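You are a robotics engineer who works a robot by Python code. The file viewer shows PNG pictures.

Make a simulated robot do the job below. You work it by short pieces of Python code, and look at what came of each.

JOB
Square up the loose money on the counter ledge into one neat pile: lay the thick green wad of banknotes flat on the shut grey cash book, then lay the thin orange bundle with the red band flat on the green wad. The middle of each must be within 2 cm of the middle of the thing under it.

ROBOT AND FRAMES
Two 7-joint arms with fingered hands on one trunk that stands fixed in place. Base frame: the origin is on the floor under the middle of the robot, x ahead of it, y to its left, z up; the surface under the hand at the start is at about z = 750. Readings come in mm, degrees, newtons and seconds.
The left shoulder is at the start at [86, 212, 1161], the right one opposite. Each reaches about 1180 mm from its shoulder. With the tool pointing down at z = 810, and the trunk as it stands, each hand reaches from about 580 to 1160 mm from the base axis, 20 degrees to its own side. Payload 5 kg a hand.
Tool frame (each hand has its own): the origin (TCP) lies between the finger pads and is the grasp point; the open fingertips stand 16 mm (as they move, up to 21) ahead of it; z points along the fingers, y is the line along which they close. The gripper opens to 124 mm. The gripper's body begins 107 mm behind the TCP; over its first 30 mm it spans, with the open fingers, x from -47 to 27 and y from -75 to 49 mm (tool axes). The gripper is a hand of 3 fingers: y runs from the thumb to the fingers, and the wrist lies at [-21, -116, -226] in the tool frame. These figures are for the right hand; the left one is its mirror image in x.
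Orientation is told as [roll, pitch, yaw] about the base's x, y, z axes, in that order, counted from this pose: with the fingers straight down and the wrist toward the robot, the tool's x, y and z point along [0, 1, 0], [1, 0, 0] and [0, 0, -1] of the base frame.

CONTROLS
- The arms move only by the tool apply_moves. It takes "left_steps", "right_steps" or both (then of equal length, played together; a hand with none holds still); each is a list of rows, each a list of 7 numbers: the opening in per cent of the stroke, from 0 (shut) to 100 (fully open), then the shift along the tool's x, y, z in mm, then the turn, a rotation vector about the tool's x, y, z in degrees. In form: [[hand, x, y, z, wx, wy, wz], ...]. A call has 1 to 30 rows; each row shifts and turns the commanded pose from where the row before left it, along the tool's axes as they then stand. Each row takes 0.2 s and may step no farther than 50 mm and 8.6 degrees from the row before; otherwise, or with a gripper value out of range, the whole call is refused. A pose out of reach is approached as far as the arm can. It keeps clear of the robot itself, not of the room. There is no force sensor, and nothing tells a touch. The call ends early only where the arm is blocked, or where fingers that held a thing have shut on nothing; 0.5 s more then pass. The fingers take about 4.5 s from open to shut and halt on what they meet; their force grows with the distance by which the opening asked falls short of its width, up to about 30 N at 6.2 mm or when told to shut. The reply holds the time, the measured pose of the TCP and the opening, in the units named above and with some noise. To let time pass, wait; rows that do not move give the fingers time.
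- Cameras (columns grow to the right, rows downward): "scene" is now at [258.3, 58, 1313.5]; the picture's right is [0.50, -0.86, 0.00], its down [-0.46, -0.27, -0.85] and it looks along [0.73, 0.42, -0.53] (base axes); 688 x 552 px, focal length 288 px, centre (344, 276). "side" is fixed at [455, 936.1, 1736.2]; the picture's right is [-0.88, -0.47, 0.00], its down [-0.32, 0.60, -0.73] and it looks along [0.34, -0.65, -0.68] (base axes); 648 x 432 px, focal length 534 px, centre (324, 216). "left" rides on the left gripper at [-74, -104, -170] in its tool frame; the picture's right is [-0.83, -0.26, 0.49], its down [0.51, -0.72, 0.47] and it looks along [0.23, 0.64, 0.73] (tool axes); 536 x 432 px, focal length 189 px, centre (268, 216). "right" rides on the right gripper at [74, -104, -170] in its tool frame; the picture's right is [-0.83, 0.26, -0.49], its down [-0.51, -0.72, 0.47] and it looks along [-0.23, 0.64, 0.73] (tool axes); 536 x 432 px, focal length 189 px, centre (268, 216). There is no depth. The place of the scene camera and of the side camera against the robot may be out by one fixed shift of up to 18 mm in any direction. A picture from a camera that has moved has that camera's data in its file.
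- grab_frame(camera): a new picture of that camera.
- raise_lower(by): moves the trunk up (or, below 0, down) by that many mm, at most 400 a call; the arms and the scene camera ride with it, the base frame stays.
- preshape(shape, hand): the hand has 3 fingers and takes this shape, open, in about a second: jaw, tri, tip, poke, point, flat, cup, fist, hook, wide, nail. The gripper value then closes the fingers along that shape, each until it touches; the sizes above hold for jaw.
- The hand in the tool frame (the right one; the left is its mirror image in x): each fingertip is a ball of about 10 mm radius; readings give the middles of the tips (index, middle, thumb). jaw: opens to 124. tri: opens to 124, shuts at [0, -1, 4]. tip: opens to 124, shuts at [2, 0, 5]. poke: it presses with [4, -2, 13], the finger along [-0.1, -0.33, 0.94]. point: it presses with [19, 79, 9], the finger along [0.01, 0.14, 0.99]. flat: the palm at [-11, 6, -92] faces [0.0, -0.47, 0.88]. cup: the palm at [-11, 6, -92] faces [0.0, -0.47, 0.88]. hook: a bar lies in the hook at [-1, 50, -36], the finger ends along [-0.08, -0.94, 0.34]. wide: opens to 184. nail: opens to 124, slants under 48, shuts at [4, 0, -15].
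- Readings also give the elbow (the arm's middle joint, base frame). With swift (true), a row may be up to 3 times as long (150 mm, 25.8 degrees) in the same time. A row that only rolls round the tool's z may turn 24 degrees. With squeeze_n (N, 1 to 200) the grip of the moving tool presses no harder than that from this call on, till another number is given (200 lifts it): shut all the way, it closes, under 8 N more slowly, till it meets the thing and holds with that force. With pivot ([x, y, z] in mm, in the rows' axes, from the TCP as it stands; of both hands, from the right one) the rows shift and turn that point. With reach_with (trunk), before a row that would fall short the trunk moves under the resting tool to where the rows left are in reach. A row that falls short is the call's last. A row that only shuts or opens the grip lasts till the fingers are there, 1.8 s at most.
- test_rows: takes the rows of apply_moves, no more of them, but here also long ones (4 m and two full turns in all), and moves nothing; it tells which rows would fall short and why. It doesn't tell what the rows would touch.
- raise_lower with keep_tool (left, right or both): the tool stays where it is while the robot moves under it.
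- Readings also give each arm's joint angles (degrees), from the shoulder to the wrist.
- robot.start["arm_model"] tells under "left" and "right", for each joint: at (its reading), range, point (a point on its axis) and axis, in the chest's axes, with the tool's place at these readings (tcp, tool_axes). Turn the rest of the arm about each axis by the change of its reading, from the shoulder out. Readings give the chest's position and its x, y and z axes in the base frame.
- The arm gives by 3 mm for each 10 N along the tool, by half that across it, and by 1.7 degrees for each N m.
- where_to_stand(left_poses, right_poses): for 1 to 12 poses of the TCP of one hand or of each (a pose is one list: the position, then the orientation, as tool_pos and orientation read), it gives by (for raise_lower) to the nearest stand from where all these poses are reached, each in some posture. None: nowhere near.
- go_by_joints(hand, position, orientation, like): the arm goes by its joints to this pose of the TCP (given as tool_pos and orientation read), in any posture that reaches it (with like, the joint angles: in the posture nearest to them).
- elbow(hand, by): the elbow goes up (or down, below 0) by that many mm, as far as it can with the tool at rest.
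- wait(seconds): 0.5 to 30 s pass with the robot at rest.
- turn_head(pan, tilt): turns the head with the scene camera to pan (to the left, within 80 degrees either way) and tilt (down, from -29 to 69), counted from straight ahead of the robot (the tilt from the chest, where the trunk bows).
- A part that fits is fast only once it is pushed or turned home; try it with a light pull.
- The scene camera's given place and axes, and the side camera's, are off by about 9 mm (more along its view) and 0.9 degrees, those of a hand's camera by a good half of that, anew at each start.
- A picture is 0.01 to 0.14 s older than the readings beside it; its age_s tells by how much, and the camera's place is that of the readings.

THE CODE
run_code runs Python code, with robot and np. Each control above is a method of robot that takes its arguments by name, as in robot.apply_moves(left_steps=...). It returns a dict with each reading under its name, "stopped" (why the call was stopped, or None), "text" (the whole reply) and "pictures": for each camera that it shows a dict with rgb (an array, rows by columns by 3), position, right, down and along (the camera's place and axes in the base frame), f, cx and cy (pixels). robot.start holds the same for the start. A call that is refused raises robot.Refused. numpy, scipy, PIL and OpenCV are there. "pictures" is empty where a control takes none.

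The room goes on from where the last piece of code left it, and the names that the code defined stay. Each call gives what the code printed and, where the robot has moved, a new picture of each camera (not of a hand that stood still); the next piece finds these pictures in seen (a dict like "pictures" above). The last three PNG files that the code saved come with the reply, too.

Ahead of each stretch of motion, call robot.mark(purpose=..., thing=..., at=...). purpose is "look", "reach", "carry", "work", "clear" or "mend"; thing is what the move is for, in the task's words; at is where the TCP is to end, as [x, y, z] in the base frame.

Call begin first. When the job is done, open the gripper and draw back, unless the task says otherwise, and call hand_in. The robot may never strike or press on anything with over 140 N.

Request:
begin()

```text
The code runs in /workdir/runs/start0.
t: 0.0
left_tool_pos: [493.2, 522.9, 1237.5]
left_orientation: [0.0, 0.0, 0.1]
left_opening: 123.5
left_shape: jaw
left_fingertips: [[-8.2, 70.7, 4.1], [16.1, 71.4, 5.0], [1.5, -71.9, 1.8]]
left_joint angles: [30.2, 84.8, 50.8, 118.1, 91.9, -102.0, 24.5]
left_elbow: [107.5, 691.8, 1144.2]
right_tool_pos: [596.2, 72.5, 1268.6]
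right_orientation: [0.0, -0.1, 0.0]
right_opening: 123.5
right_shape: jaw
right_fingertips: [[8.4, 71.0, 4.0], [-16.1, 71.6, 5.1], [-0.2, -71.4, 1.3]]
right_joint angles: [138.2, 20.0, -62.5, 111.2, -102.9, 115.0, -96.5]
right_elbow: [524.0, -347.3, 1302.7]
trunk travel left (down, up): [-354.0, 210.0]
chest position: [68.9, 0.0, 1171.6]
chest axes: [[0.8447, 0.0, -0.5353], [0.0, 1.0, 0.0], [0.5353, 0.0, 0.8447]]
head pan, tilt: [30.1, 32.2]
at 0 s; pictures: scene, right, left, side
```

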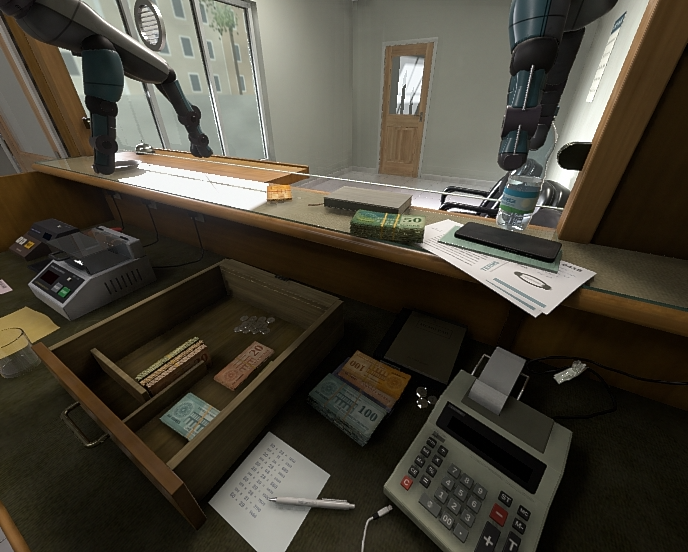

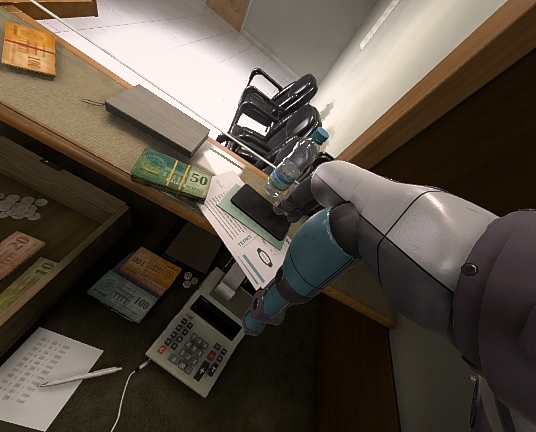

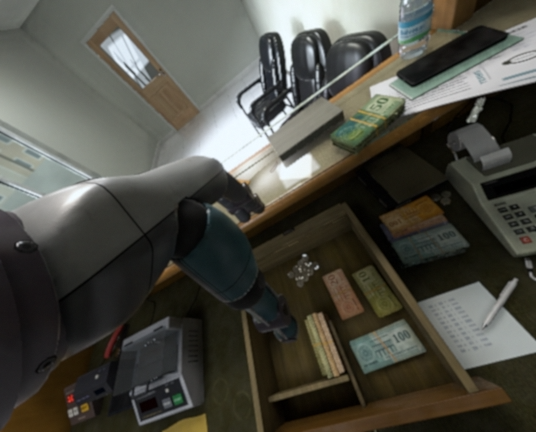

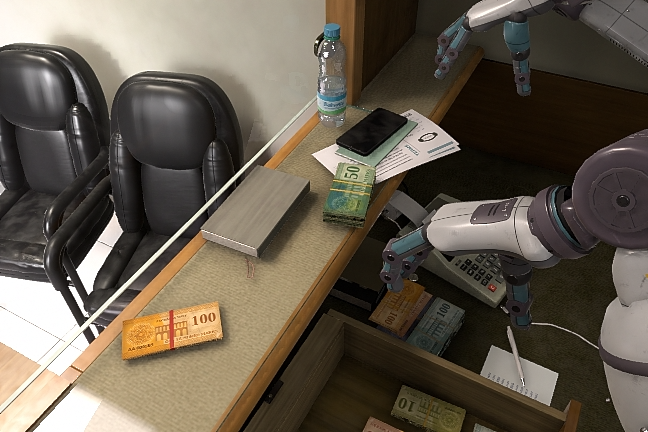

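```python
from PIL import Image
import cv2, json
S=robot.start
print(S.keys())
for k,v in S.items():
    if k not in('pictures','text'): print(k,v)
P=S['pictures']
for c,p in P.items():
    print(c,{k:(v if k!='rgb' else v.shape) for k,v in p.items()})
def crop(p,box,sc,name):
    im=Image.fromarray(p['rgb']).crop(box)
    im=im.resize((im.width*sc,im.height*sc),Image.LANCZOS); im.save(name)
crop(P['side'],(100,90,480,390),3,'a.png')
crop(P['scene'],(230,150,600,320),4,'b.png')
crop(P['right'],(0,0,330,280),4,'c.png')
```

```text
dict_keys(['stopped', 'text', 't', 'left_tool_pos', 'left_orientation', 'left_opening', 'left_shape', 'left_fingertips', 'left_joint angles', 'left_elbow', 'right_tool_pos', 'right_orientation', 'right_opening', 'right_shape', 'right_fingertips', 'right_joint angles', 'right_elbow', 'trunk travel left (down, up)', 'chest position', 'chest axes', 'head pan, tilt', 'pictures', 'arm_model'])
stopped None
t 0.0
left_tool_pos [493.2, 522.9, 1237.5]
left_orientation [0.0, 0.0, 0.1]
left_opening 123.5
left_shape jaw
left_fingertips [[-8.2, 70.7, 4.1], [16.1, 71.4, 5.0], [1.5, -71.9, 1.8]]
left_joint angles [30.2, 84.8, 50.8, 118.1, 91.9, -102.0, 24.5]
left_elbow [107.5, 691.8, 1144.2]
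right_tool_pos [596.2, 72.5, 1268.6]
right_orientation [0.0, -0.1, 0.0]
right_opening 123.5
right_shape jaw
right_fingertips [[8.4, 71.0, 4.0], [-16.1, 71.6, 5.1], [-0.2, -71.4, 1.3]]
right_joint angles [138.2, 20.0, -62.5, 111.2, -102.9, 115.0, -96.5]
right_elbow [524.0, -347.3, 1302.7]
trunk travel left (down, up) [-354.0, 210.0]
chest position [68.9, 0.0, 1171.6]
chest axes [[0.8447, 0.0, -0.5353], [0.0, 1.0, 0.0], [0.5353, 0.0, 0.8447]]
head pan, tilt [30.1, 32.2]
arm_model {'left': {'at': [30.15, 84.79, 50.81, 118.08, 91.86, -102.01, 24.54], 'range': [[-66.0, 170.0], [-23.0, 147.0], [-147.0, 147.0], [2.0, 144.0], [-164.0, 164.0], [-115.0, 115.0], [-172.0, 172.0]], 'point': [[20.0, 127.9, 0.0], [20.0, 211.7, 0.0], [26.5, 354.7, -11.3], [47.5, 690.7, -2.2], [68.4, 665.9, 140.0], [103.9, 543.8, 412.0], [155.4, 543.8, 392.6]], 'axis': [[0.0, -1.0, 0.0], [0.8647, 0.0, 0.5023], [-0.0456, -0.9959, 0.0784], [0.9863, -0.0573, -0.1548], [-0.1185, 0.4068, -0.9058], [-0.1469, -0.9094, -0.3891], [-0.9359, 0.0004, 0.3524]], 'slides': [False, False, False, False, False, False, False], 'tcp': [322.5, 522.4, 283.5], 'tool_axes': [[0.0006, 1.0, 0.0004], [0.8446, -0.0007, 0.5354], [0.5354, 0.0, -0.8446]]}, 'right': {'at': [138.18, 20.03, -62.48, 111.23, -102.87, 114.99, -96.49], 'range': [[-66.0, 170.0], [-23.0, 147.0], [-147.0, 147.0], [2.0, 144.0], [-164.0, 164.0], [-115.0, 115.0], [-172.0, 172.0]], 'point': [[20.0, -128.0, 0.0], [20.0, -211.7, 0.0], [109.9, -260.9, 100.5], [314.6, -345.7, 354.1], [283.0, -219.1, 419.1], [175.2, 51.4, 492.6], [226.7, 51.4, 473.3]], 'axis': [[0.0, -1.0, 0.0], [0.7452, 0.0, -0.6668], [0.6264, -0.3426, 0.7002], [-0.7665, -0.4342, 0.4733], [-0.359, 0.9007, 0.2448], [-0.3485, 0.1139, -0.9304], [0.9364, -0.0004, -0.3508]], 'slides': [False, False, False,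 False, False, False, False], 'tcp': [393.9, 72.7, 364.5], 'tool_axes': [[0.0007, 1.0, 0.0007], [0.8437, -0.001, 0.5368], [0.5368, 0.0002, -0.8437]]}}
scene {'position': array([ 258.3,   58. , 1313.5]), 'right': array([ 0.5018, -0.865 ,  0.    ]), 'down': array([-0.4613, -0.2676, -0.8459]), 'along': array([ 0.7317,  0.4245, -0.5333]), 'f': 287.5, 'cx': 344.0, 'cy': 276.0, 'age_s': 0.049, 'rgb': (552, 688, 3)}
right {'position': array([ 492.6,  146.3, 1439.6]), 'right': array([ 0.2592, -0.8309,  0.4923]), 'down': array([-0.7212, -0.5056, -0.4735]), 'along': array([ 0.6423, -0.2324, -0.7303]), 'f': 189.2, 'cx': 268.0, 'cy': 216.0, 'age_s': 0.033, 'rgb': (432, 536, 3)}
left {'position': array([ 389.5,  448. , 1408.2]), 'right': array([-0.2631, -0.8297, -0.4923]), 'down': array([-0.7202,  0.5084, -0.4721]), 'along': array([ 0.6419,  0.2303, -0.7313]), 'f': 189.2, 'cx': 268.0, 'cy': 216.0, 'age_s': 0.048, 'rgb': (432, 536, 3)}
side {'position': array([ 455. ,  936.1, 1736.2]), 'right': array([-0.8835, -0.4685,  0.    ]), 'down': array([-0.3201,  0.6037, -0.7301]), 'along': array([ 0.342 , -0.645 , -0.6833]), 'f': 534.4, 'cx': 324.0, 'cy': 216.0, 'age_s': 0.117, 'rgb': (432, 648, 3)}
at 0 s; pictures: a.png, b.png, c.png
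```

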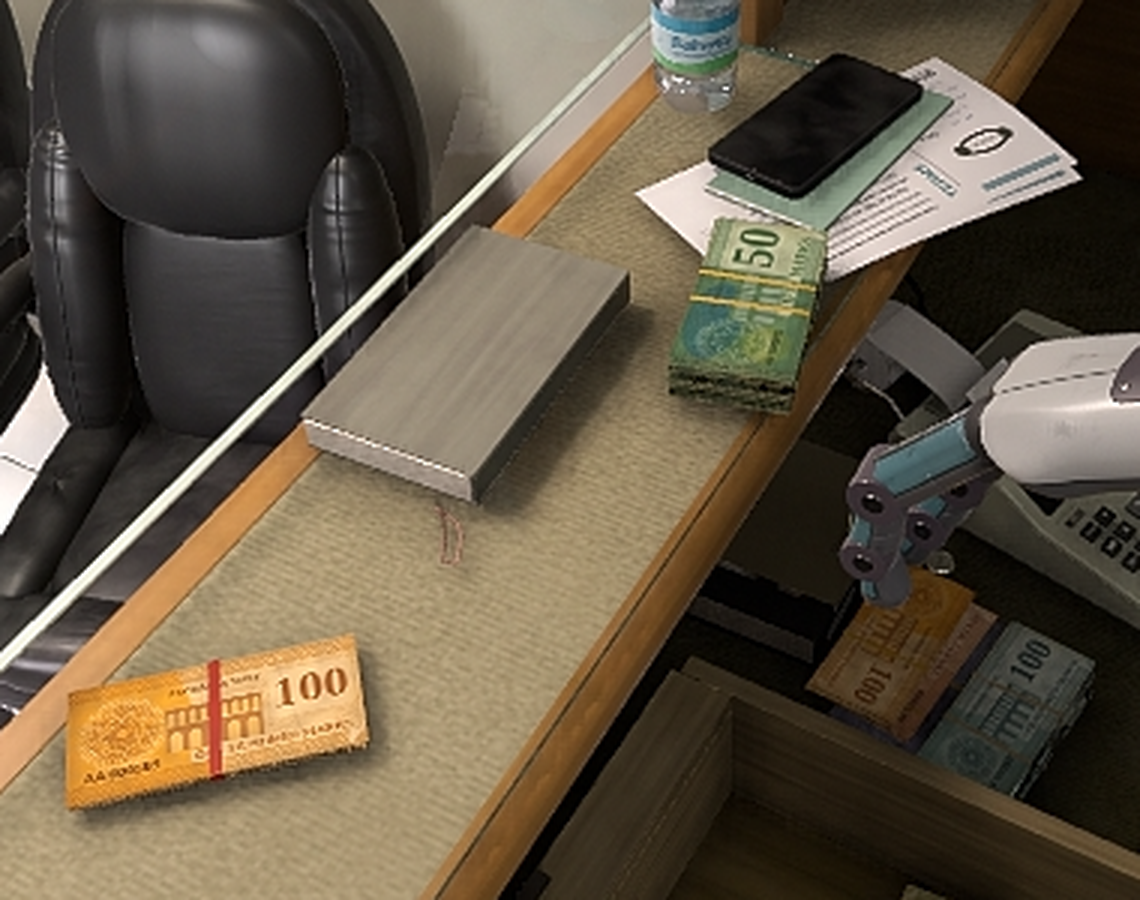

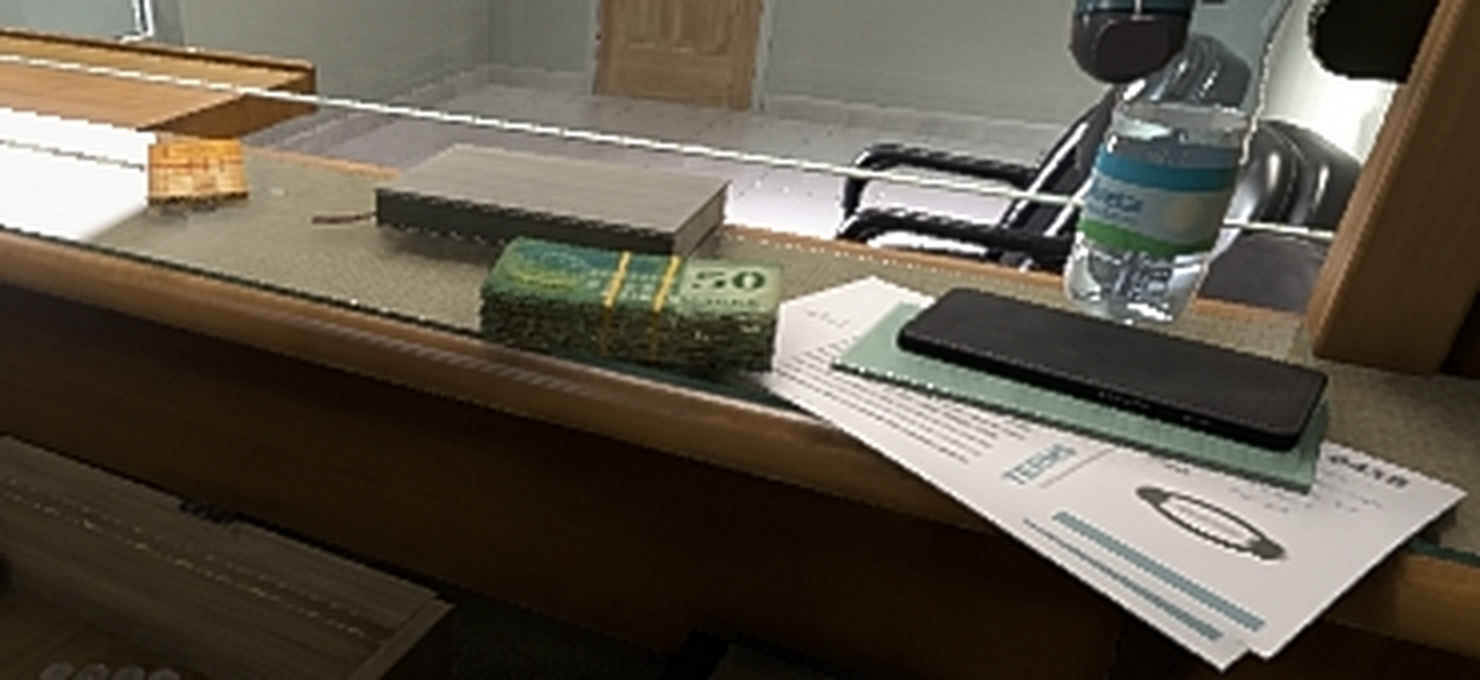

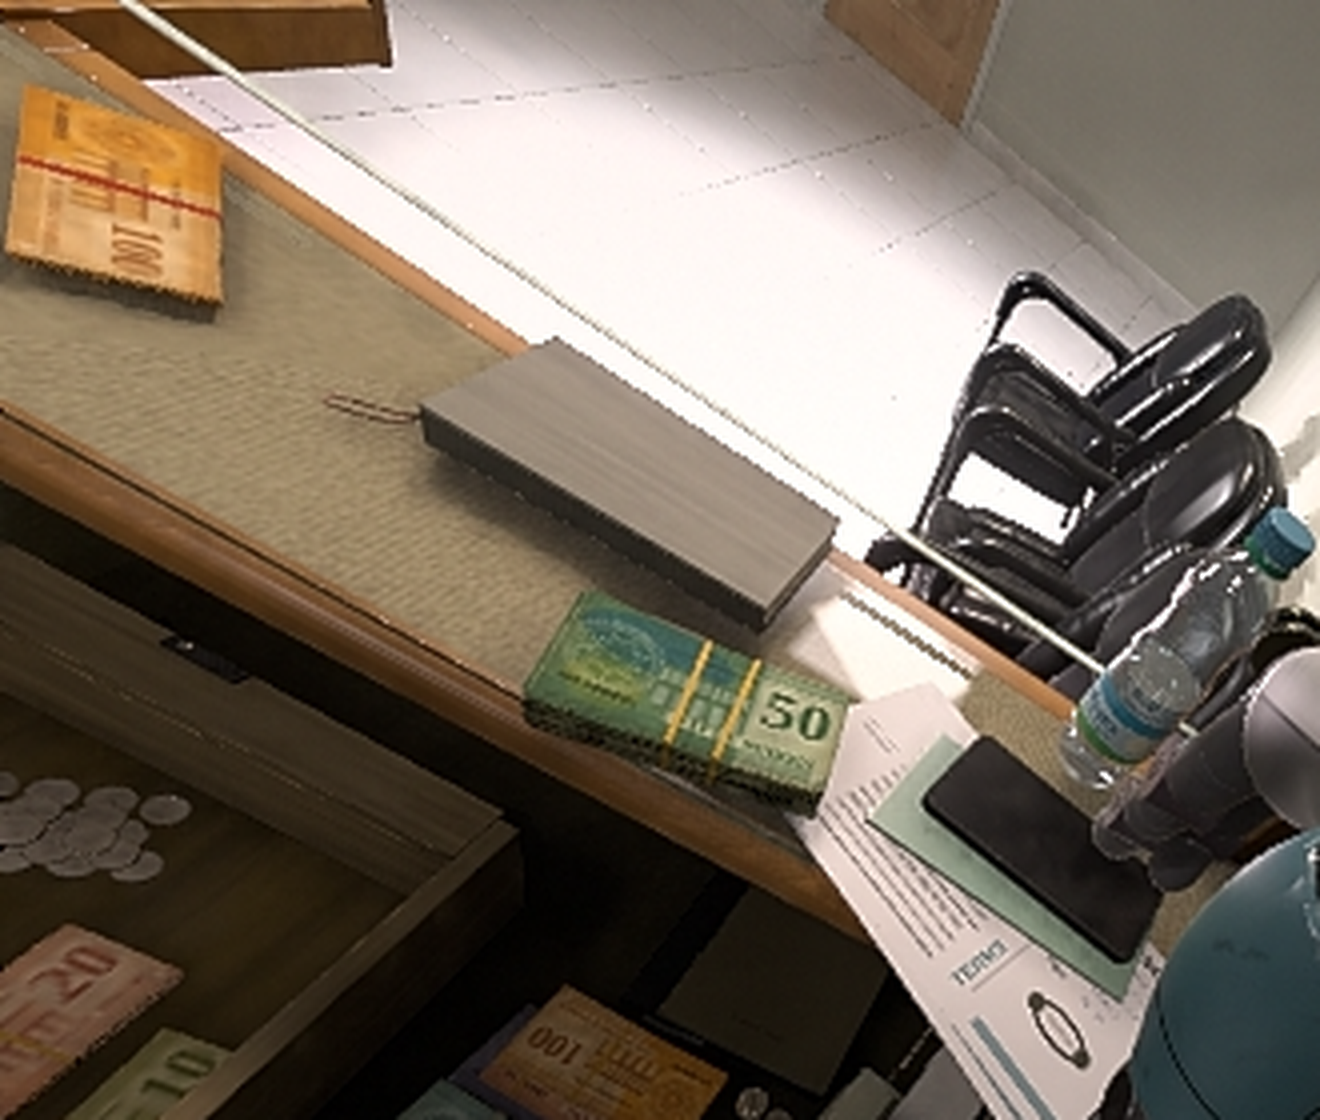

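```python
from PIL import ImageDraw
def gcrop(p,box,sc,name=None,step=10,gain=1.0):
    a=p['rgb']
    if gain!=1: a=(255*(a/255.)**(1/gain)).astype(np.uint8)
    im=Image.fromarray(a).crop(box)
    im=im.resize((im.width*sc,im.height*sc),Image.BICUBIC)
    d=ImageDraw.Draw(im)
    for x in range((box[0]//step+1)*step,box[2],step):
        X=(x-box[0])*sc; d.line([(X,0),(X,8)],fill=(255,255,0)); d.text((X+2,8),str(x),fill=(255,255,0))
    for y in range((box[1]//step+1)*step,box[3],step):
        Y=(y-box[1])*sc; d.line([(0,Y),(8,Y)],fill=(255,255,0)); d.text((10,Y-4),str(y),fill=(255,255,0))
    if name: im.save(name)
    return im
gcrop(P['side'],(190,150,390,290),7,'a.png')
gcrop(P['left'],(240,70,440,200),7,'b.png')
gcrop(P['scene'],(255,170,435,260),8,'c.png')
```

```text
at 0 s; pictures: a.png, b.png, c.png
```

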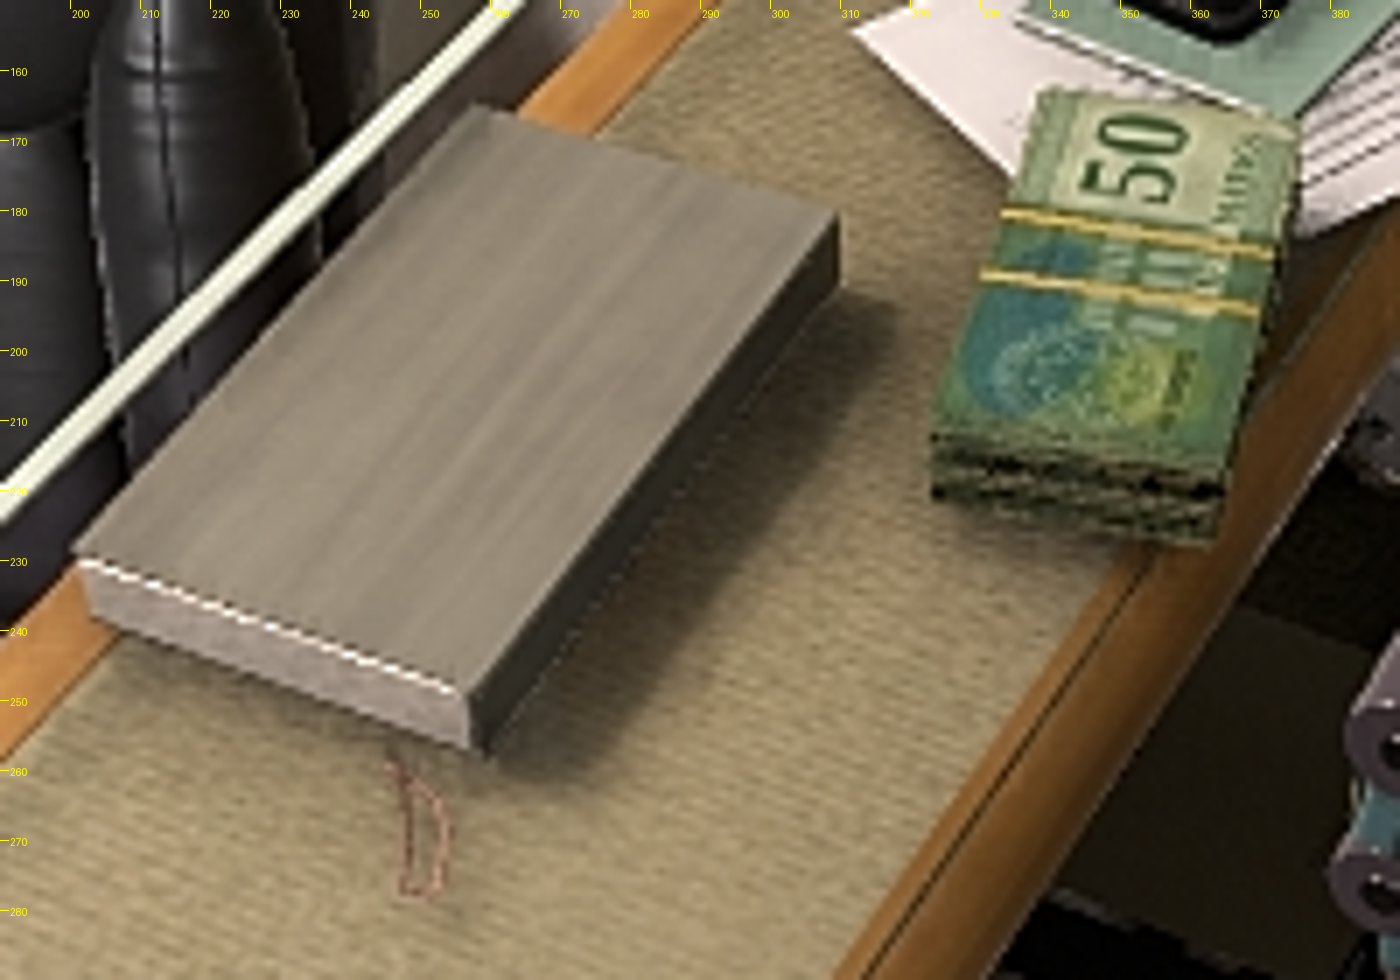

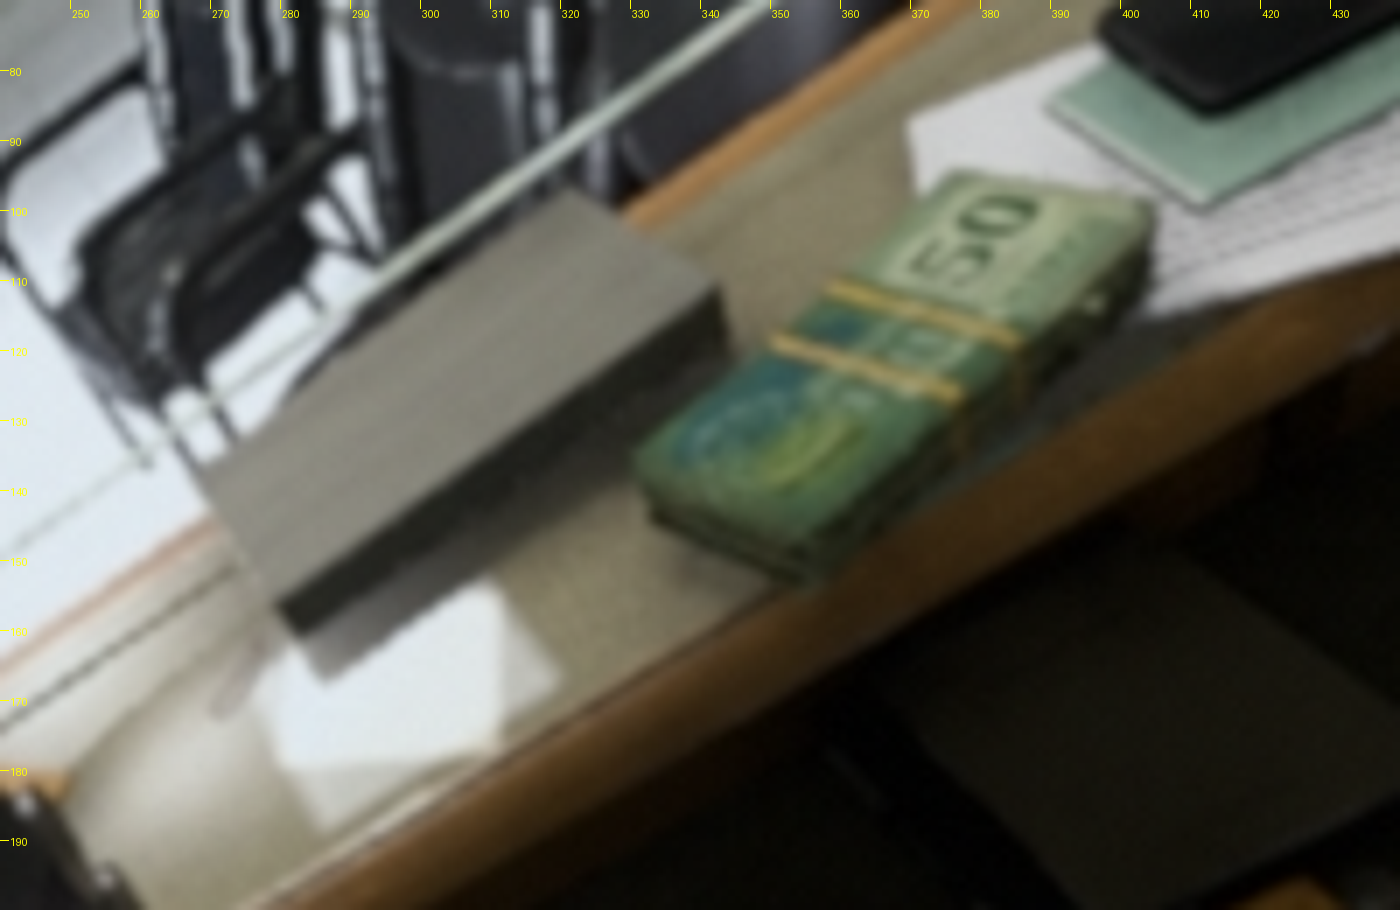

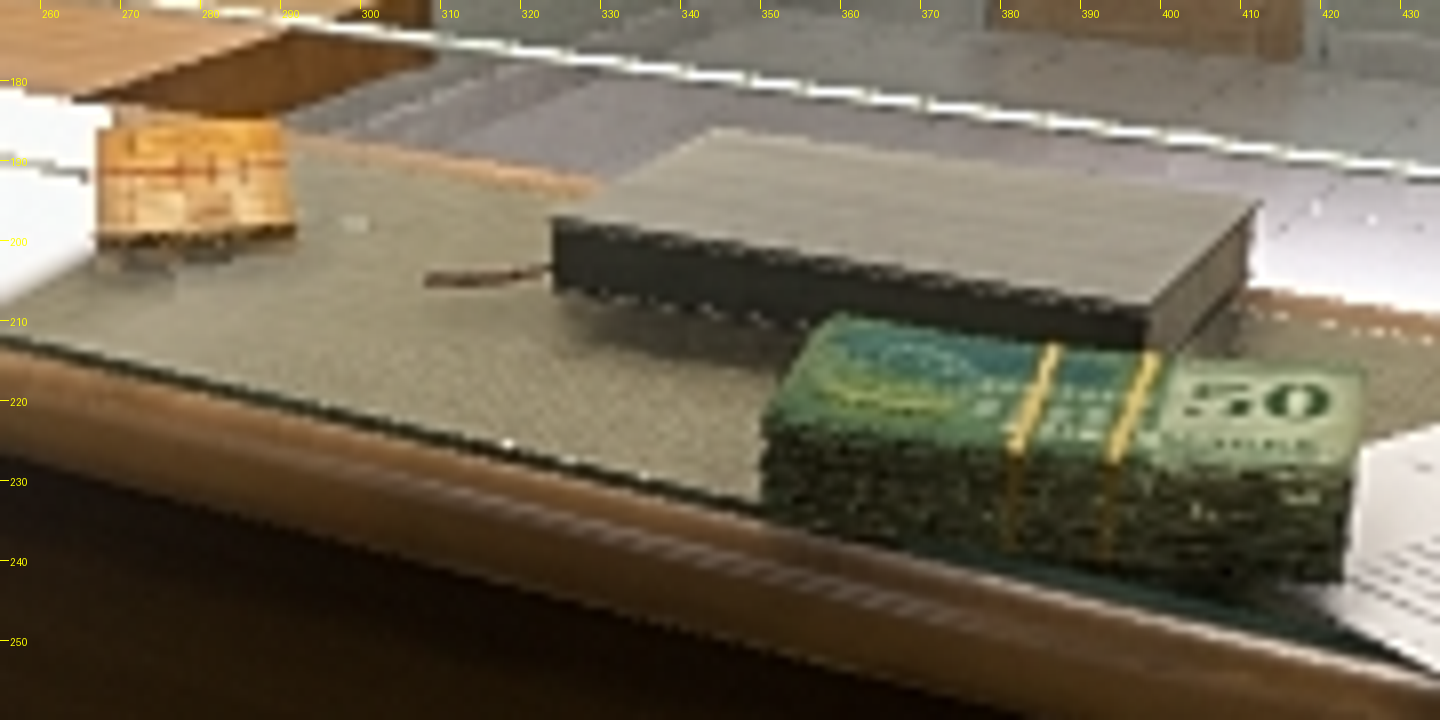

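```python
gcrop(P['side'],(105,285,245,375),9,'a.png')
gcrop(P['right'],(90,75,230,215),8,'b.png')
gcrop(P['right'],(0,0,100,100),10,'c.png')
```

```text
at 0 s; pictures: a.png, b.png, c.png
```

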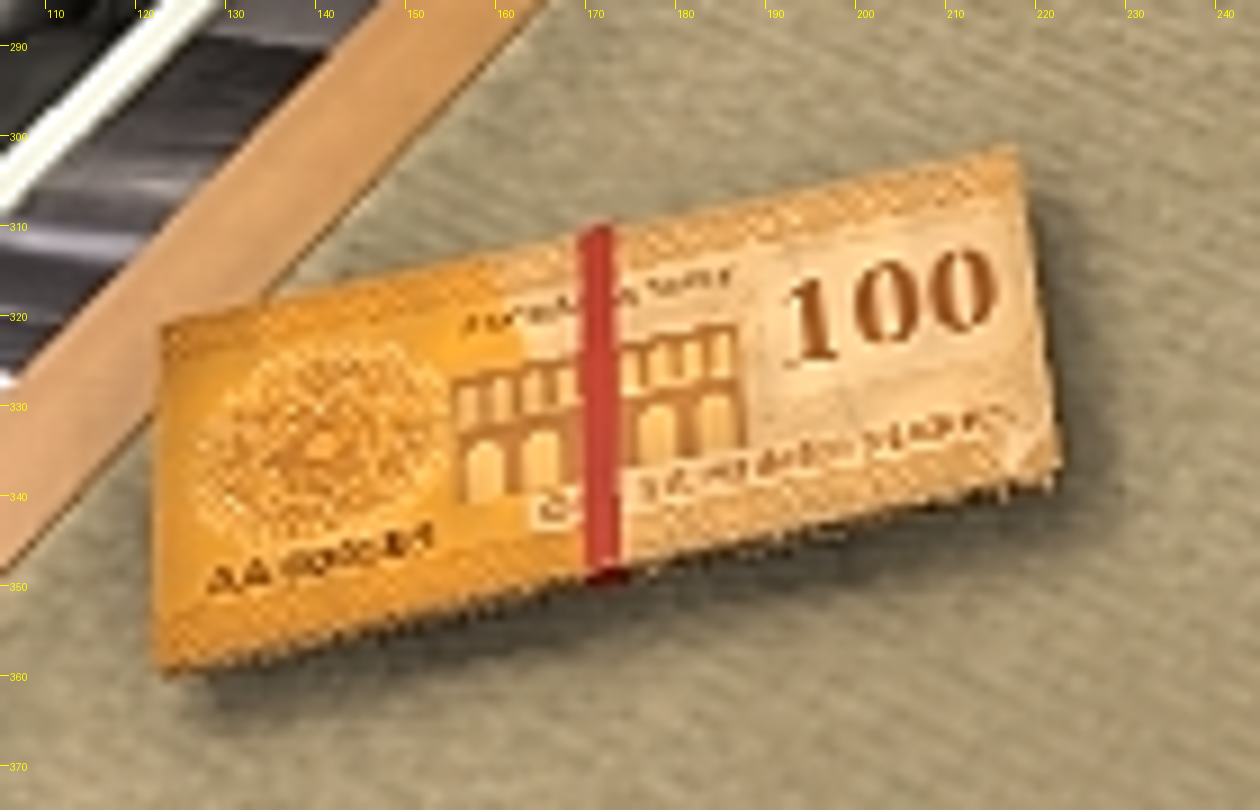

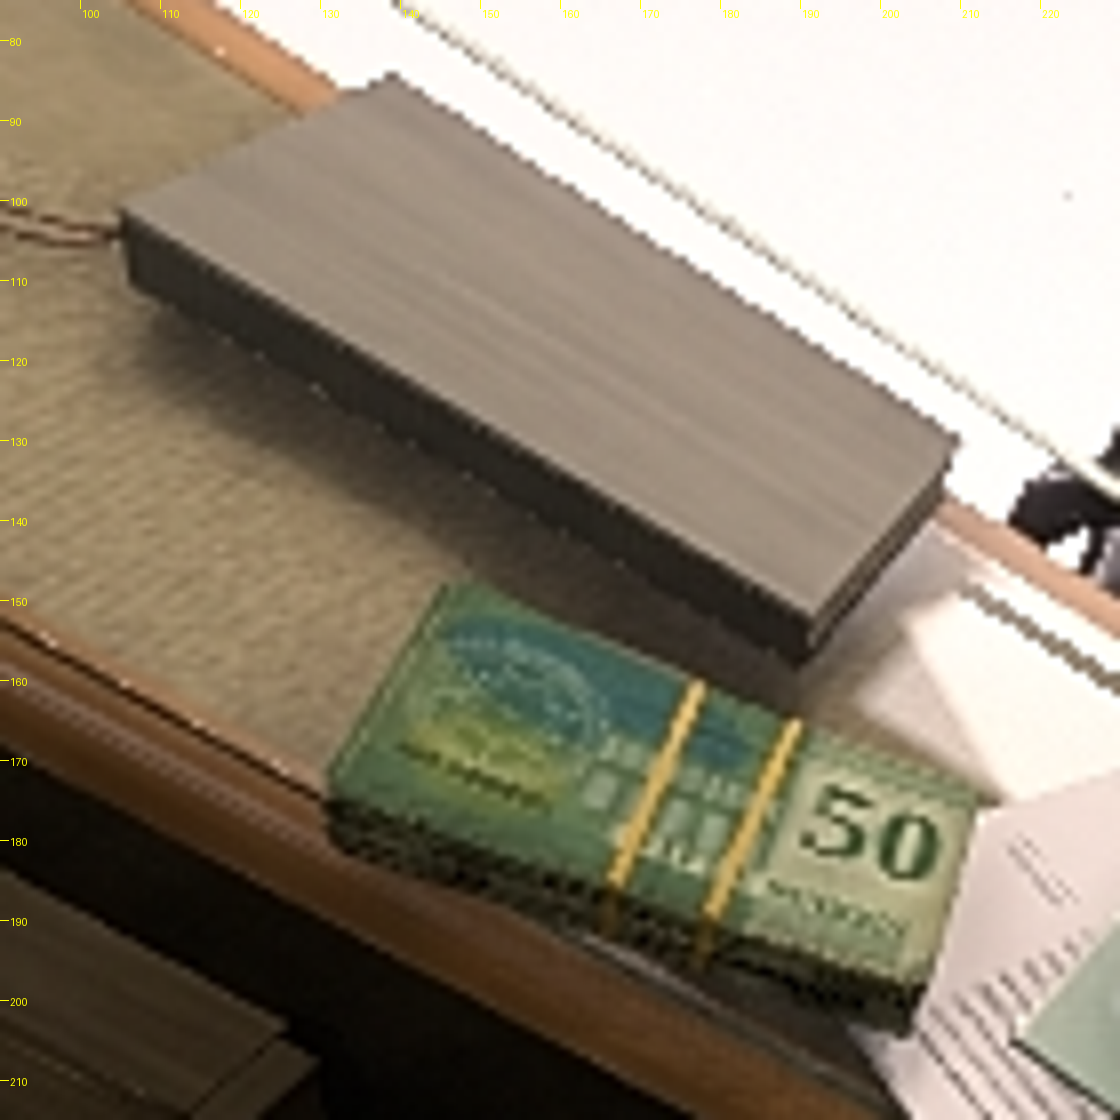

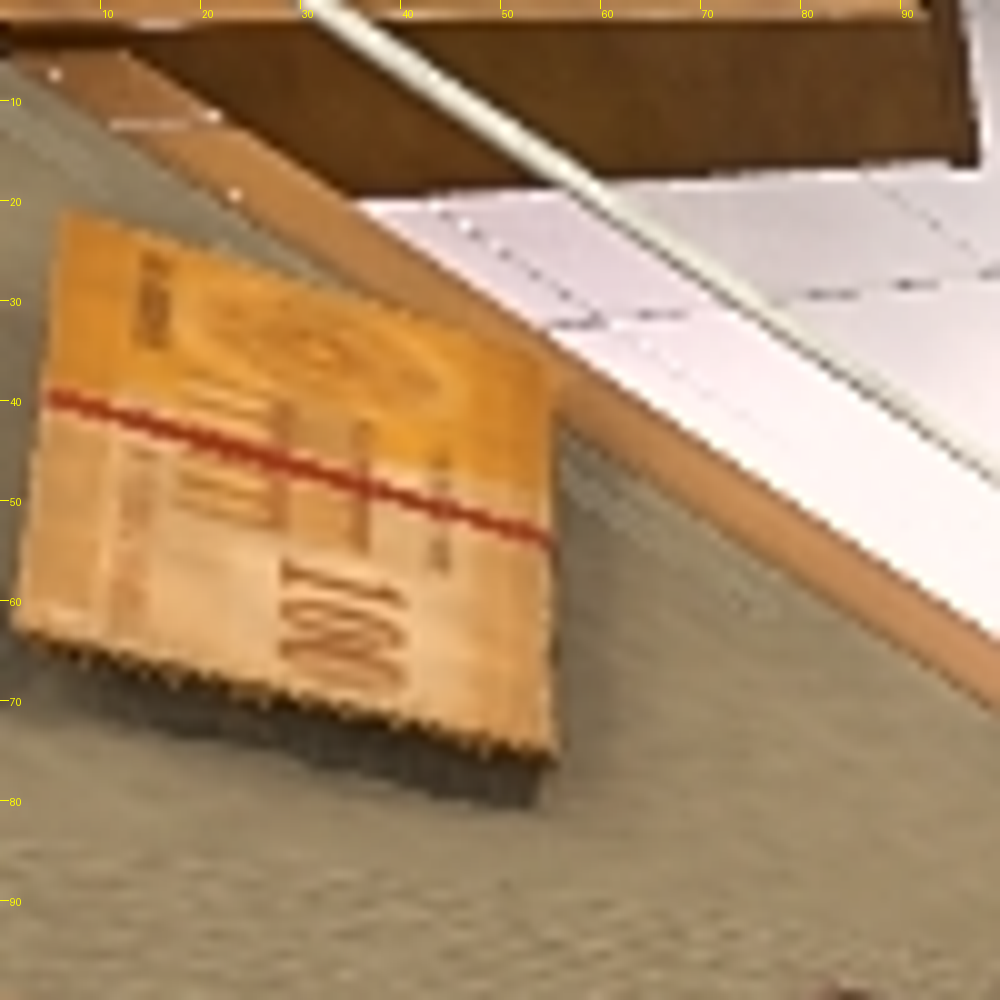

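```python
from scipy.optimize import least_squares
from scipy.spatial.transform import Rotation as Rot
np.set_printoptions(precision=1,suppress=True,linewidth=160)
def camR(p): return np.array([p['right'],p['down'],p['along']],float)
def proj(p,X,d=None):
    R=camR(p); c=np.array(p['position'],float)
    if d is not None:
        c=c+R.T@d[:3]; R=Rot.from_rotvec(np.radians(d[3:])).as_matrix()@R
    v=(np.asarray(X,float)-c)@R.T
    return np.stack([p['cx']+p['f']*v[...,0]/v[...,2],p['cy']+p['f']*v[...,1]/v[...,2]],-1)
def ray(p,uv,d=None):
    R=camR(p); c=np.array(p['position'],float)
    if d is not None:
        c=c+R.T@d[:3]; R=Rot.from_rotvec(np.radians(d[3:])).as_matrix()@R
    v=R.T@np.array([(uv[0]-p['cx'])/p['f'],(uv[1]-p['cy'])/p['f'],1]); return c,v/np.linalg.norm(v)
def onz(p,uv,z,d=None):
    c,v=ray(p,uv,d); return c+v*(z-c[2])/v[2]
def tri(rs):
    A=sum(np.eye(3)-np.outer(v,v) for c,v in rs); b=sum((np.eye(3)-np.outer(v,v))@c for c,v in rs)
    return np.linalg.solve(A,b)
obs={
'bFL':dict(side=(200,228.3),left=(268.3,139),scene=(344,186),right=(139,84)),
'bFR':dict(side=(258.3,164.7),left=(320.4,96.6),scene=(412.5,195.1),right=(210.1,129.5)),
'bNR':dict(side=(309.9,180.1),left=(342.7,110.4),scene=(398.4,208.3),right=(191.5,152.1)),
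'bNL':dict(side=(257.4,249.4),left=(279.1,156.4),scene=(323.9,197.1),right=(104.9,101.1)),
'bNLb':dict(side=(258.8,258.3),left=(282.6,161.6),scene=(324.1,206.5),right=(106.3,110.4)),
'bNRb':dict(side=(310.1,190.7),left=(344.7,119.6),right=(190.4,158.5)),
'gFL':dict(side=(323,211.9),left=(330.1,135.4),scene=(359.4,209.1),right=(146.1,147.4)),
'gFR':dict(side=(338.9,162.6),left=(375.7,94.3),scene=(425.8,216.1),right=(212.8,174)),
'gNR':dict(side=(376,167.1),left=(405,99),scene=(424.4,228.8),right=(205.3,198.5)),
'gNL':dict(side=(365.3,217.1),left=(355,147.1),scene=(350.3,221),right=(130.4,173.1)),
'gNLb':dict(side=(363.3,228.3),scene=(350.3,234),right=(131.3,180.6)),
'gNRb':dict(scene=(422.8,242.9),right=(203.5,204.8)),
'oA':dict(side=(122.8,321.2),right=(55.3,36),scene=(290.4,184.8)),
'oB':dict(side=(218.1,300.9),right=(55.7,75.5),scene=(292,198)),
'oC':dict(side=(223.1,337),right=(1,62.8),scene=(267.1,199.6)),
'oD':dict(side=(121.9,360.1),right=(6,20.9),scene=(267.1,186)),
}
names=list(obs); cams=['scene','side','left','right']
X0=np.array([tri([ray(P[c],uv) for c,uv in obs[n].items()]) for n in names])
sig={'scene':[7,7,9,.6,.6,.6],'side':[7,7,9,.6,.6,.6],'left':[3,3,4,.35,.35,.35],'right':[3,3,4,.35,.35,.35]}
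def res(x):
    D={c:x[6*i:6*i+6] for i,c in enumerate(cams)}; X=x[24:].reshape(-1,3); r=[]
    for n,Xn in zip(names,X):
        for c,uv in obs[n].items(): r+=list((proj(P[c],Xn,D[c])-uv)/0.6)
    for c in cams: r+=list(D[c]/sig[c])
    return np.array(r)
sol=least_squares(res,np.r_[np.zeros(24),X0.ravel()])
D={c:sol.x[6*i:6*i+6] for i,c in enumerate(cams)}; X=dict(zip(names,sol.x[24:].reshape(-1,3)))
print(sol.cost)
for c in cams: print(c,np.round(D[c],2).tolist())
for n,x0 in zip(names,X0): print(n,X[n],x0,{c:np.round(proj(P[c],X[n],D[c])-uv,1).tolist() for c,uv in obs[n].items()})
for pre,ks in (('b',['FL','FR','NR','NL']),('g',['FL','FR','NR','NL']),('o','ABCD')):
    q=np.array([X[pre+k] for k in ks]); print(pre,q.mean(0),[ (round(np.linalg.norm(q[i]-q[i-1]),1), round(np.degrees(np.arctan2(*(q[i]-q[i-1])[1::-1])),1)) for i in range(4)])
```

```text
25.770133821186032
scene [-7.92, 13.84, -1.78, -0.42, 0.1, 0.12]
side [0.53, -0.37, 2.77, 0.42, 0.03, -0.23]
left [-0.61, -2.45, -0.55, 0.04, 0.05, 0.3]
right [-0.17, -0.76, -0.61, 0.28, -0.1, 0.14]
bFL [ 942.6  464.2 1095.3] [ 943.1  461.  1098. ] {'side': [0.4, 0.4], 'left': [-1.1, -0.3], 'scene': [0.6, 0.2], 'right': [0.1, -0.0]}
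bFR [ 949.3  273.7 1098.1] [ 950.5  271.1 1101.3] {'side': [-0.2, -0.1], 'left': [0.6, 0.7], 'scene': [-0.2, -0.5], 'right': [0.4, 0.0]}
bNR [ 839.1  267.1 1096.3] [ 839.4  264.6 1100.1] {'side': [0.0, 0.2], 'left': [0.0, -0.1], 'scene': [0.1, -0.1], 'right': [-0.0, -0.0]}
bNL [ 831.6  458.8 1094.1] [ 832.7  456.  1097.6] {'side': [-0.1, -0.1], 'left': [0.4, 0.1], 'scene': [0.1, -0.0], 'right': [-0.1, -0.1]}
bNLb [ 831.4  458.5 1071.9] [ 832.5  455.7 1075.5] {'side': [-0.1, 0.1], 'left': [0.5, 0.4], 'scene': [0.2, -0.6], 'right': [-0.1, 0.0]}
bNRb [ 840.3  267.  1070.5] [ 839.4  266.2 1073.1] {'side': [-0.4, -0.1], 'left': [-0.2, -0.8], 'right': [-0.7, 0.9]}
gFL [ 777.   333.1 1100. ] [ 777.5  330.2 1104.2] {'side': [-0.2, -1.1], 'left': [0.0, 0.8], 'scene': [-0.6, 0.5], 'right': [0.1, -0.1]}
gFR [ 812.7  198.6 1099.7] [ 812.5  196.4 1104. ] {'side': [0.2, 0.2], 'left': [-0.2, 0.2], 'scene': [0.1, -0.3], 'right': [0.3, -0.0]}
gNR [ 742.3  180.7 1100.7] [ 741.8  178.8 1105.6] {'side': [0.4, 0.7], 'left': [0.1, -0.0], 'scene': [-0.1, -0.1], 'right': [0.7, -0.7]}
gNL [ 704.6  313.7 1100.4] [ 704.7  311.1 1105.1] {'side': [0.1, 0.0], 'left': [-0.3, -1.1], 'scene': [-0.1, 0.9], 'right': [-0.4, -0.1]}
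gNLb [ 707.1  314.5 1073.7] [ 708.   310.6 1081.7] {'side': [-0.2, -0.4], 'scene': [-0.0, 0.2], 'right': [-0.2, 0.1]}
gNRb [ 742.8  179.3 1072.6] [ 735.9  175.2 1086.9] {'scene': [0.1, 0.0], 'right': [-0.1, -0.0]}
oA [ 942.4  659.1 1073.6] [ 945.   654.9 1078.3] {'side': [-0.2, -0.4], 'right': [-0.2, 0.4], 'scene': [-0.4, 0.2]}
oB [ 837.   563.7 1074.9] [ 838.6  559.7 1080.3] {'side': [0.0, 0.2], 'right': [-0.2, -0.0], 'scene': [0.6, -0.1]}
oC [ 791.5  613.8 1075.5] [ 793.9  609.  1080.3] {'side': [0.2, 0.2], 'right': [0.3, -0.1], 'scene': [-0.4, -0.4]}
oD [ 895.7  709.9 1074.1] [ 897.9  705.8 1078.6] {'side': [0.1, 0.1], 'right': [0.1, -0.1], 'scene': [-0.0, 0.0]}
b [ 890.7  366.  1096. ] [(np.float64(111.1), np.float64(2.8)), (np.float64(190.7), np.float64(-88.0)), (np.float64(110.4), np.float64(-176.6)), (np.float64(191.9), np.float64(92.2))]
g [ 759.1  256.5 1100.2] [(np.float64(75.0), np.float64(15.0)), (np.float64(139.2), np.float64(-75.1)), (np.float64(72.6), np.float64(-165.7)), (np.float64(138.2), np.float64(105.8))]
o [ 866.7  636.6 1074.5] [(np.float64(69.0), np.float64(-47.5)), (np.float64(142.1), np.float64(-137.8)), (np.float64(67.7), np.float64(132.2)), (np.float64(141.8), np.float64(42.7))]
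at 0 s; pictures: none, as the robot has not moved
```

```python
def boxpts(pre,q,z0):
    cx,cy,a,L,W,H=q; a=np.radians(a); u=np.array([np.cos(a),np.sin(a),0]); v=np.array([-np.sin(a),np.cos(a),0]); c=np.array([cx,cy,z0+H])
    # u: across (near->far), v: along (right->left)
    o={}
    for k,(i,j) in dict(FL=(1,1),FR=(1,-1),NR=(-1,-1),NL=(-1,1)).items():
        o[pre+k]=c+i*u*W/2+j*v*L/2; o[pre+k+'b']=o[pre+k]-[0,0,H]
    return o
ren={'oA':'oFL','oB':'oFR','oC':'oNR','oD':'oNL'}
obs2={ren.get(k,k):v for k,v in obs.items()}
glass={'side':[(190,221.6),(262,150),(105,305),(125.5,285)],'right':[(32,0),(58,18.5),(230,136)],'scene':[(300,173.3),(435,191.4)],'left':[(347,70),(300,104.5)]}
def linres(p,d,uv,x,z):
    a=proj(p,[x,200,z],d); b=proj(p,[x,600,z],d); t=(b-a)/np.linalg.norm(b-a); w=np.array(uv)-a
    return t[0]*w[1]-t[1]*w[0]
def res2(x):
    D={c:x[6*i:6*i+6] for i,c in enumerate(cams)}; z0=x[24]; r=[]
    M={**boxpts('b',x[25:31],z0),**boxpts('g',x[31:37],z0),**boxpts('o',x[37:43],z0)}
    for n in obs2:
        for c,uv in obs2[n].items(): r+=list((proj(P[c],M[n],D[c])-uv)/0.6)
    for c,l in glass.items():
        for uv in l: r.append(linres(P[c],D[c],uv,x[43],x[44])/0.7)
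    for c in cams: r+=list(D[c]/sig[c])
    return np.array(r)
sig['scene']=[9,9,11,.6,.6,.6]; sig['side']=[9,9,11,.6,.6,.6]
s2=least_squares(res2,np.r_[np.zeros(24),1071,890,366,2,191,111,24,759,256,15,139,73,28,867,637,-47.5,142,68,6,960,1120])
cov=np.linalg.inv(s2.jac.T@s2.jac); sd=np.sqrt(np.diag(cov))
print(s2.cost); print(s2.x[:24].reshape(4,6)); print(s2.x[24],sd[24]); print(s2.x[25:43].reshape(3,6)); print(sd[25:43].reshape(3,6)); print(s2.x[43:],sd[43:])
D={c:s2.x[6*i:6*i+6] for i,c in enumerate(cams)}
z0=s2.x[24]
for n,c,uv in [('ledge front line','side',(313,290)),('ledge front line','side',(354,230)),('back','side',(165,285)),('back outer','side',(147,285)),('paper corner','side',(311.5,154.5)),('paper edge','side',(335,175)),('paper','side',(377,183)),('bottle','side',(332,120)),('phone','side',(365,156)),('post','side',(354,105))]:
    print(n,onz(P[c],uv,z0,D[c]))
gcrop(P['scene'],(0,0,688,330),2,'a.png',step=50,gain=1.5)
```

```text
39.429948836067176
[[-9.2 17.6 -2.4 -0.7  0.1 -0.1]
 [ 1.7  1.6  6.   0.4  0.1 -0.5]
 [-1.8 -2.6  0.2  0.1  0.   0.1]
 [-0.1  0.7 -0.8  0.2  0.  -0. ]]
1071.823714260761 4.888496641983444
[[890.4 366.3   2.5 191.4 111.4  23.6]
 [759.3 257.3  15.  139.3  73.   26.9]
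 [865.7 637.  -47.6 140.9  68.3   4.1]]
[[5.9 2.8 0.2 2.1 1.6 0.7]
 [4.6 2.6 0.3 1.6 1.1 0.7]
 [5.8 4.5 0.3 1.9 0.9 1. ]]
[ 956.  1111.3] [7. 5.]
ledge front line [ 719.4  476.1 1071.8]
ledge front line [ 719.3  326.7 1071.8]
back [ 932.1  575.  1071.8]
back outer [ 957.5  588.1 1071.8]
paper corner [ 889.8  169.5 1071.8]
paper edge [ 817.2  206.6 1071.8]
paper [ 734.8  191.4 1071.8]
bottle [ 910.    38.  1071.8]
phone [ 790.6  124.3 1071.8]
post [ 893.1  -39.8 1071.8]
at 0 s; pictures: a.png
```

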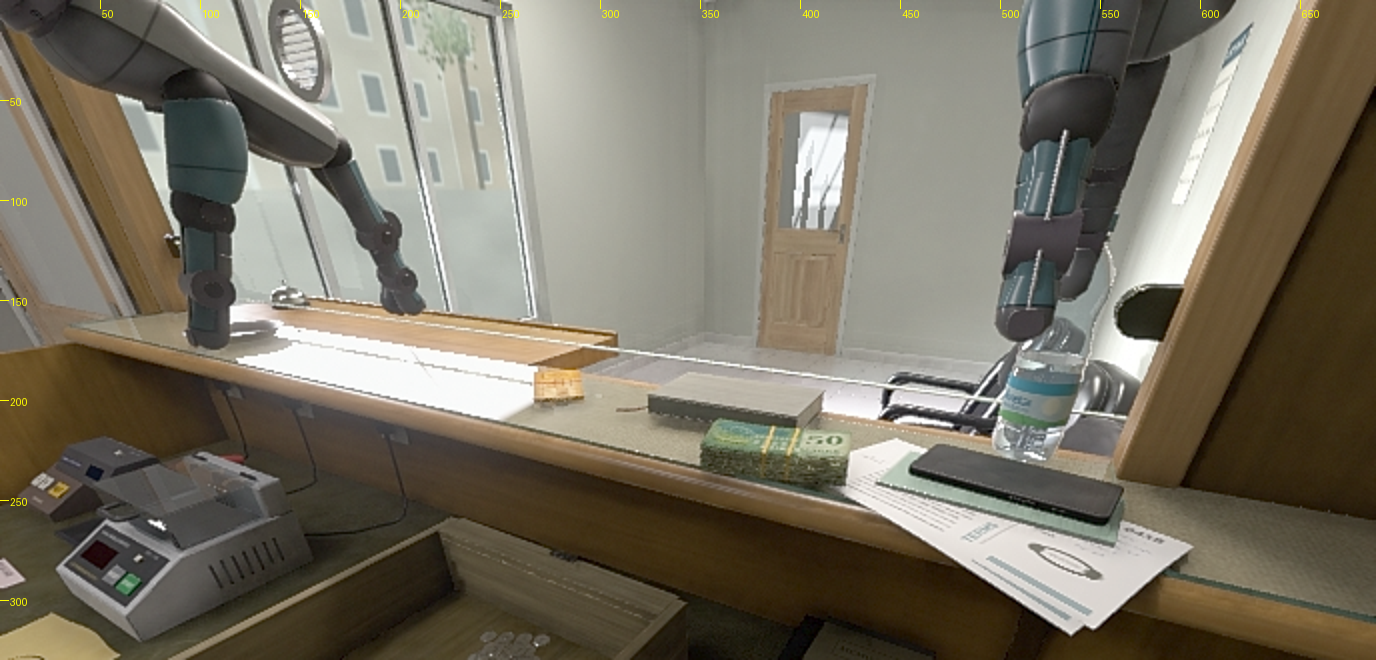

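```python
R0=np.array([[0,1,0],[1,0,0],[0,0,-1.]]).T
def toolR(o): return Rot.from_euler('xyz',o,degrees=True).as_matrix()@R0
def pose(r,h='left'): return np.array(r[h+'_tool_pos'],float),toolR(r[h+'_orientation'])
def mark_pts(im,box,sc,uvs,col=(255,0,0)):
    d=ImageDraw.Draw(im)
    for u,v in uvs:
        x,y=(u-box[0])*sc,(v-box[1])*sc; d.ellipse([x-3,y-3,x+3,y+3],outline=col,width=2)
p,R=pose(S)
tips=p+np.array(S['left_fingertips'])@R.T
for c,box,sc,nm in (('side',(370,170,600,340),6,'a.png'),('scene',(40,0,240,190),6,'b.png')):
    im=gcrop(P[c],box,sc,gain=1.5); mark_pts(im,box,sc,proj(P[c],tips,D[c])); mark_pts(im,box,sc,proj(P[c],tips),(0,255,0)); im.save(nm)
p,R=pose(S,'right')
tips=p+np.array(S['right_fingertips'])@R.T
c,box,sc='side',(420,0,570,110),8
im=gcrop(P[c],box,sc,gain=1.5); mark_pts(im,box,sc,proj(P[c],tips,D[c])); mark_pts(im,box,sc,proj(P[c],tips),(0,255,0)); im.save('c.png')
```

```text
at 0 s; pictures: a.png, b.png, c.png
```

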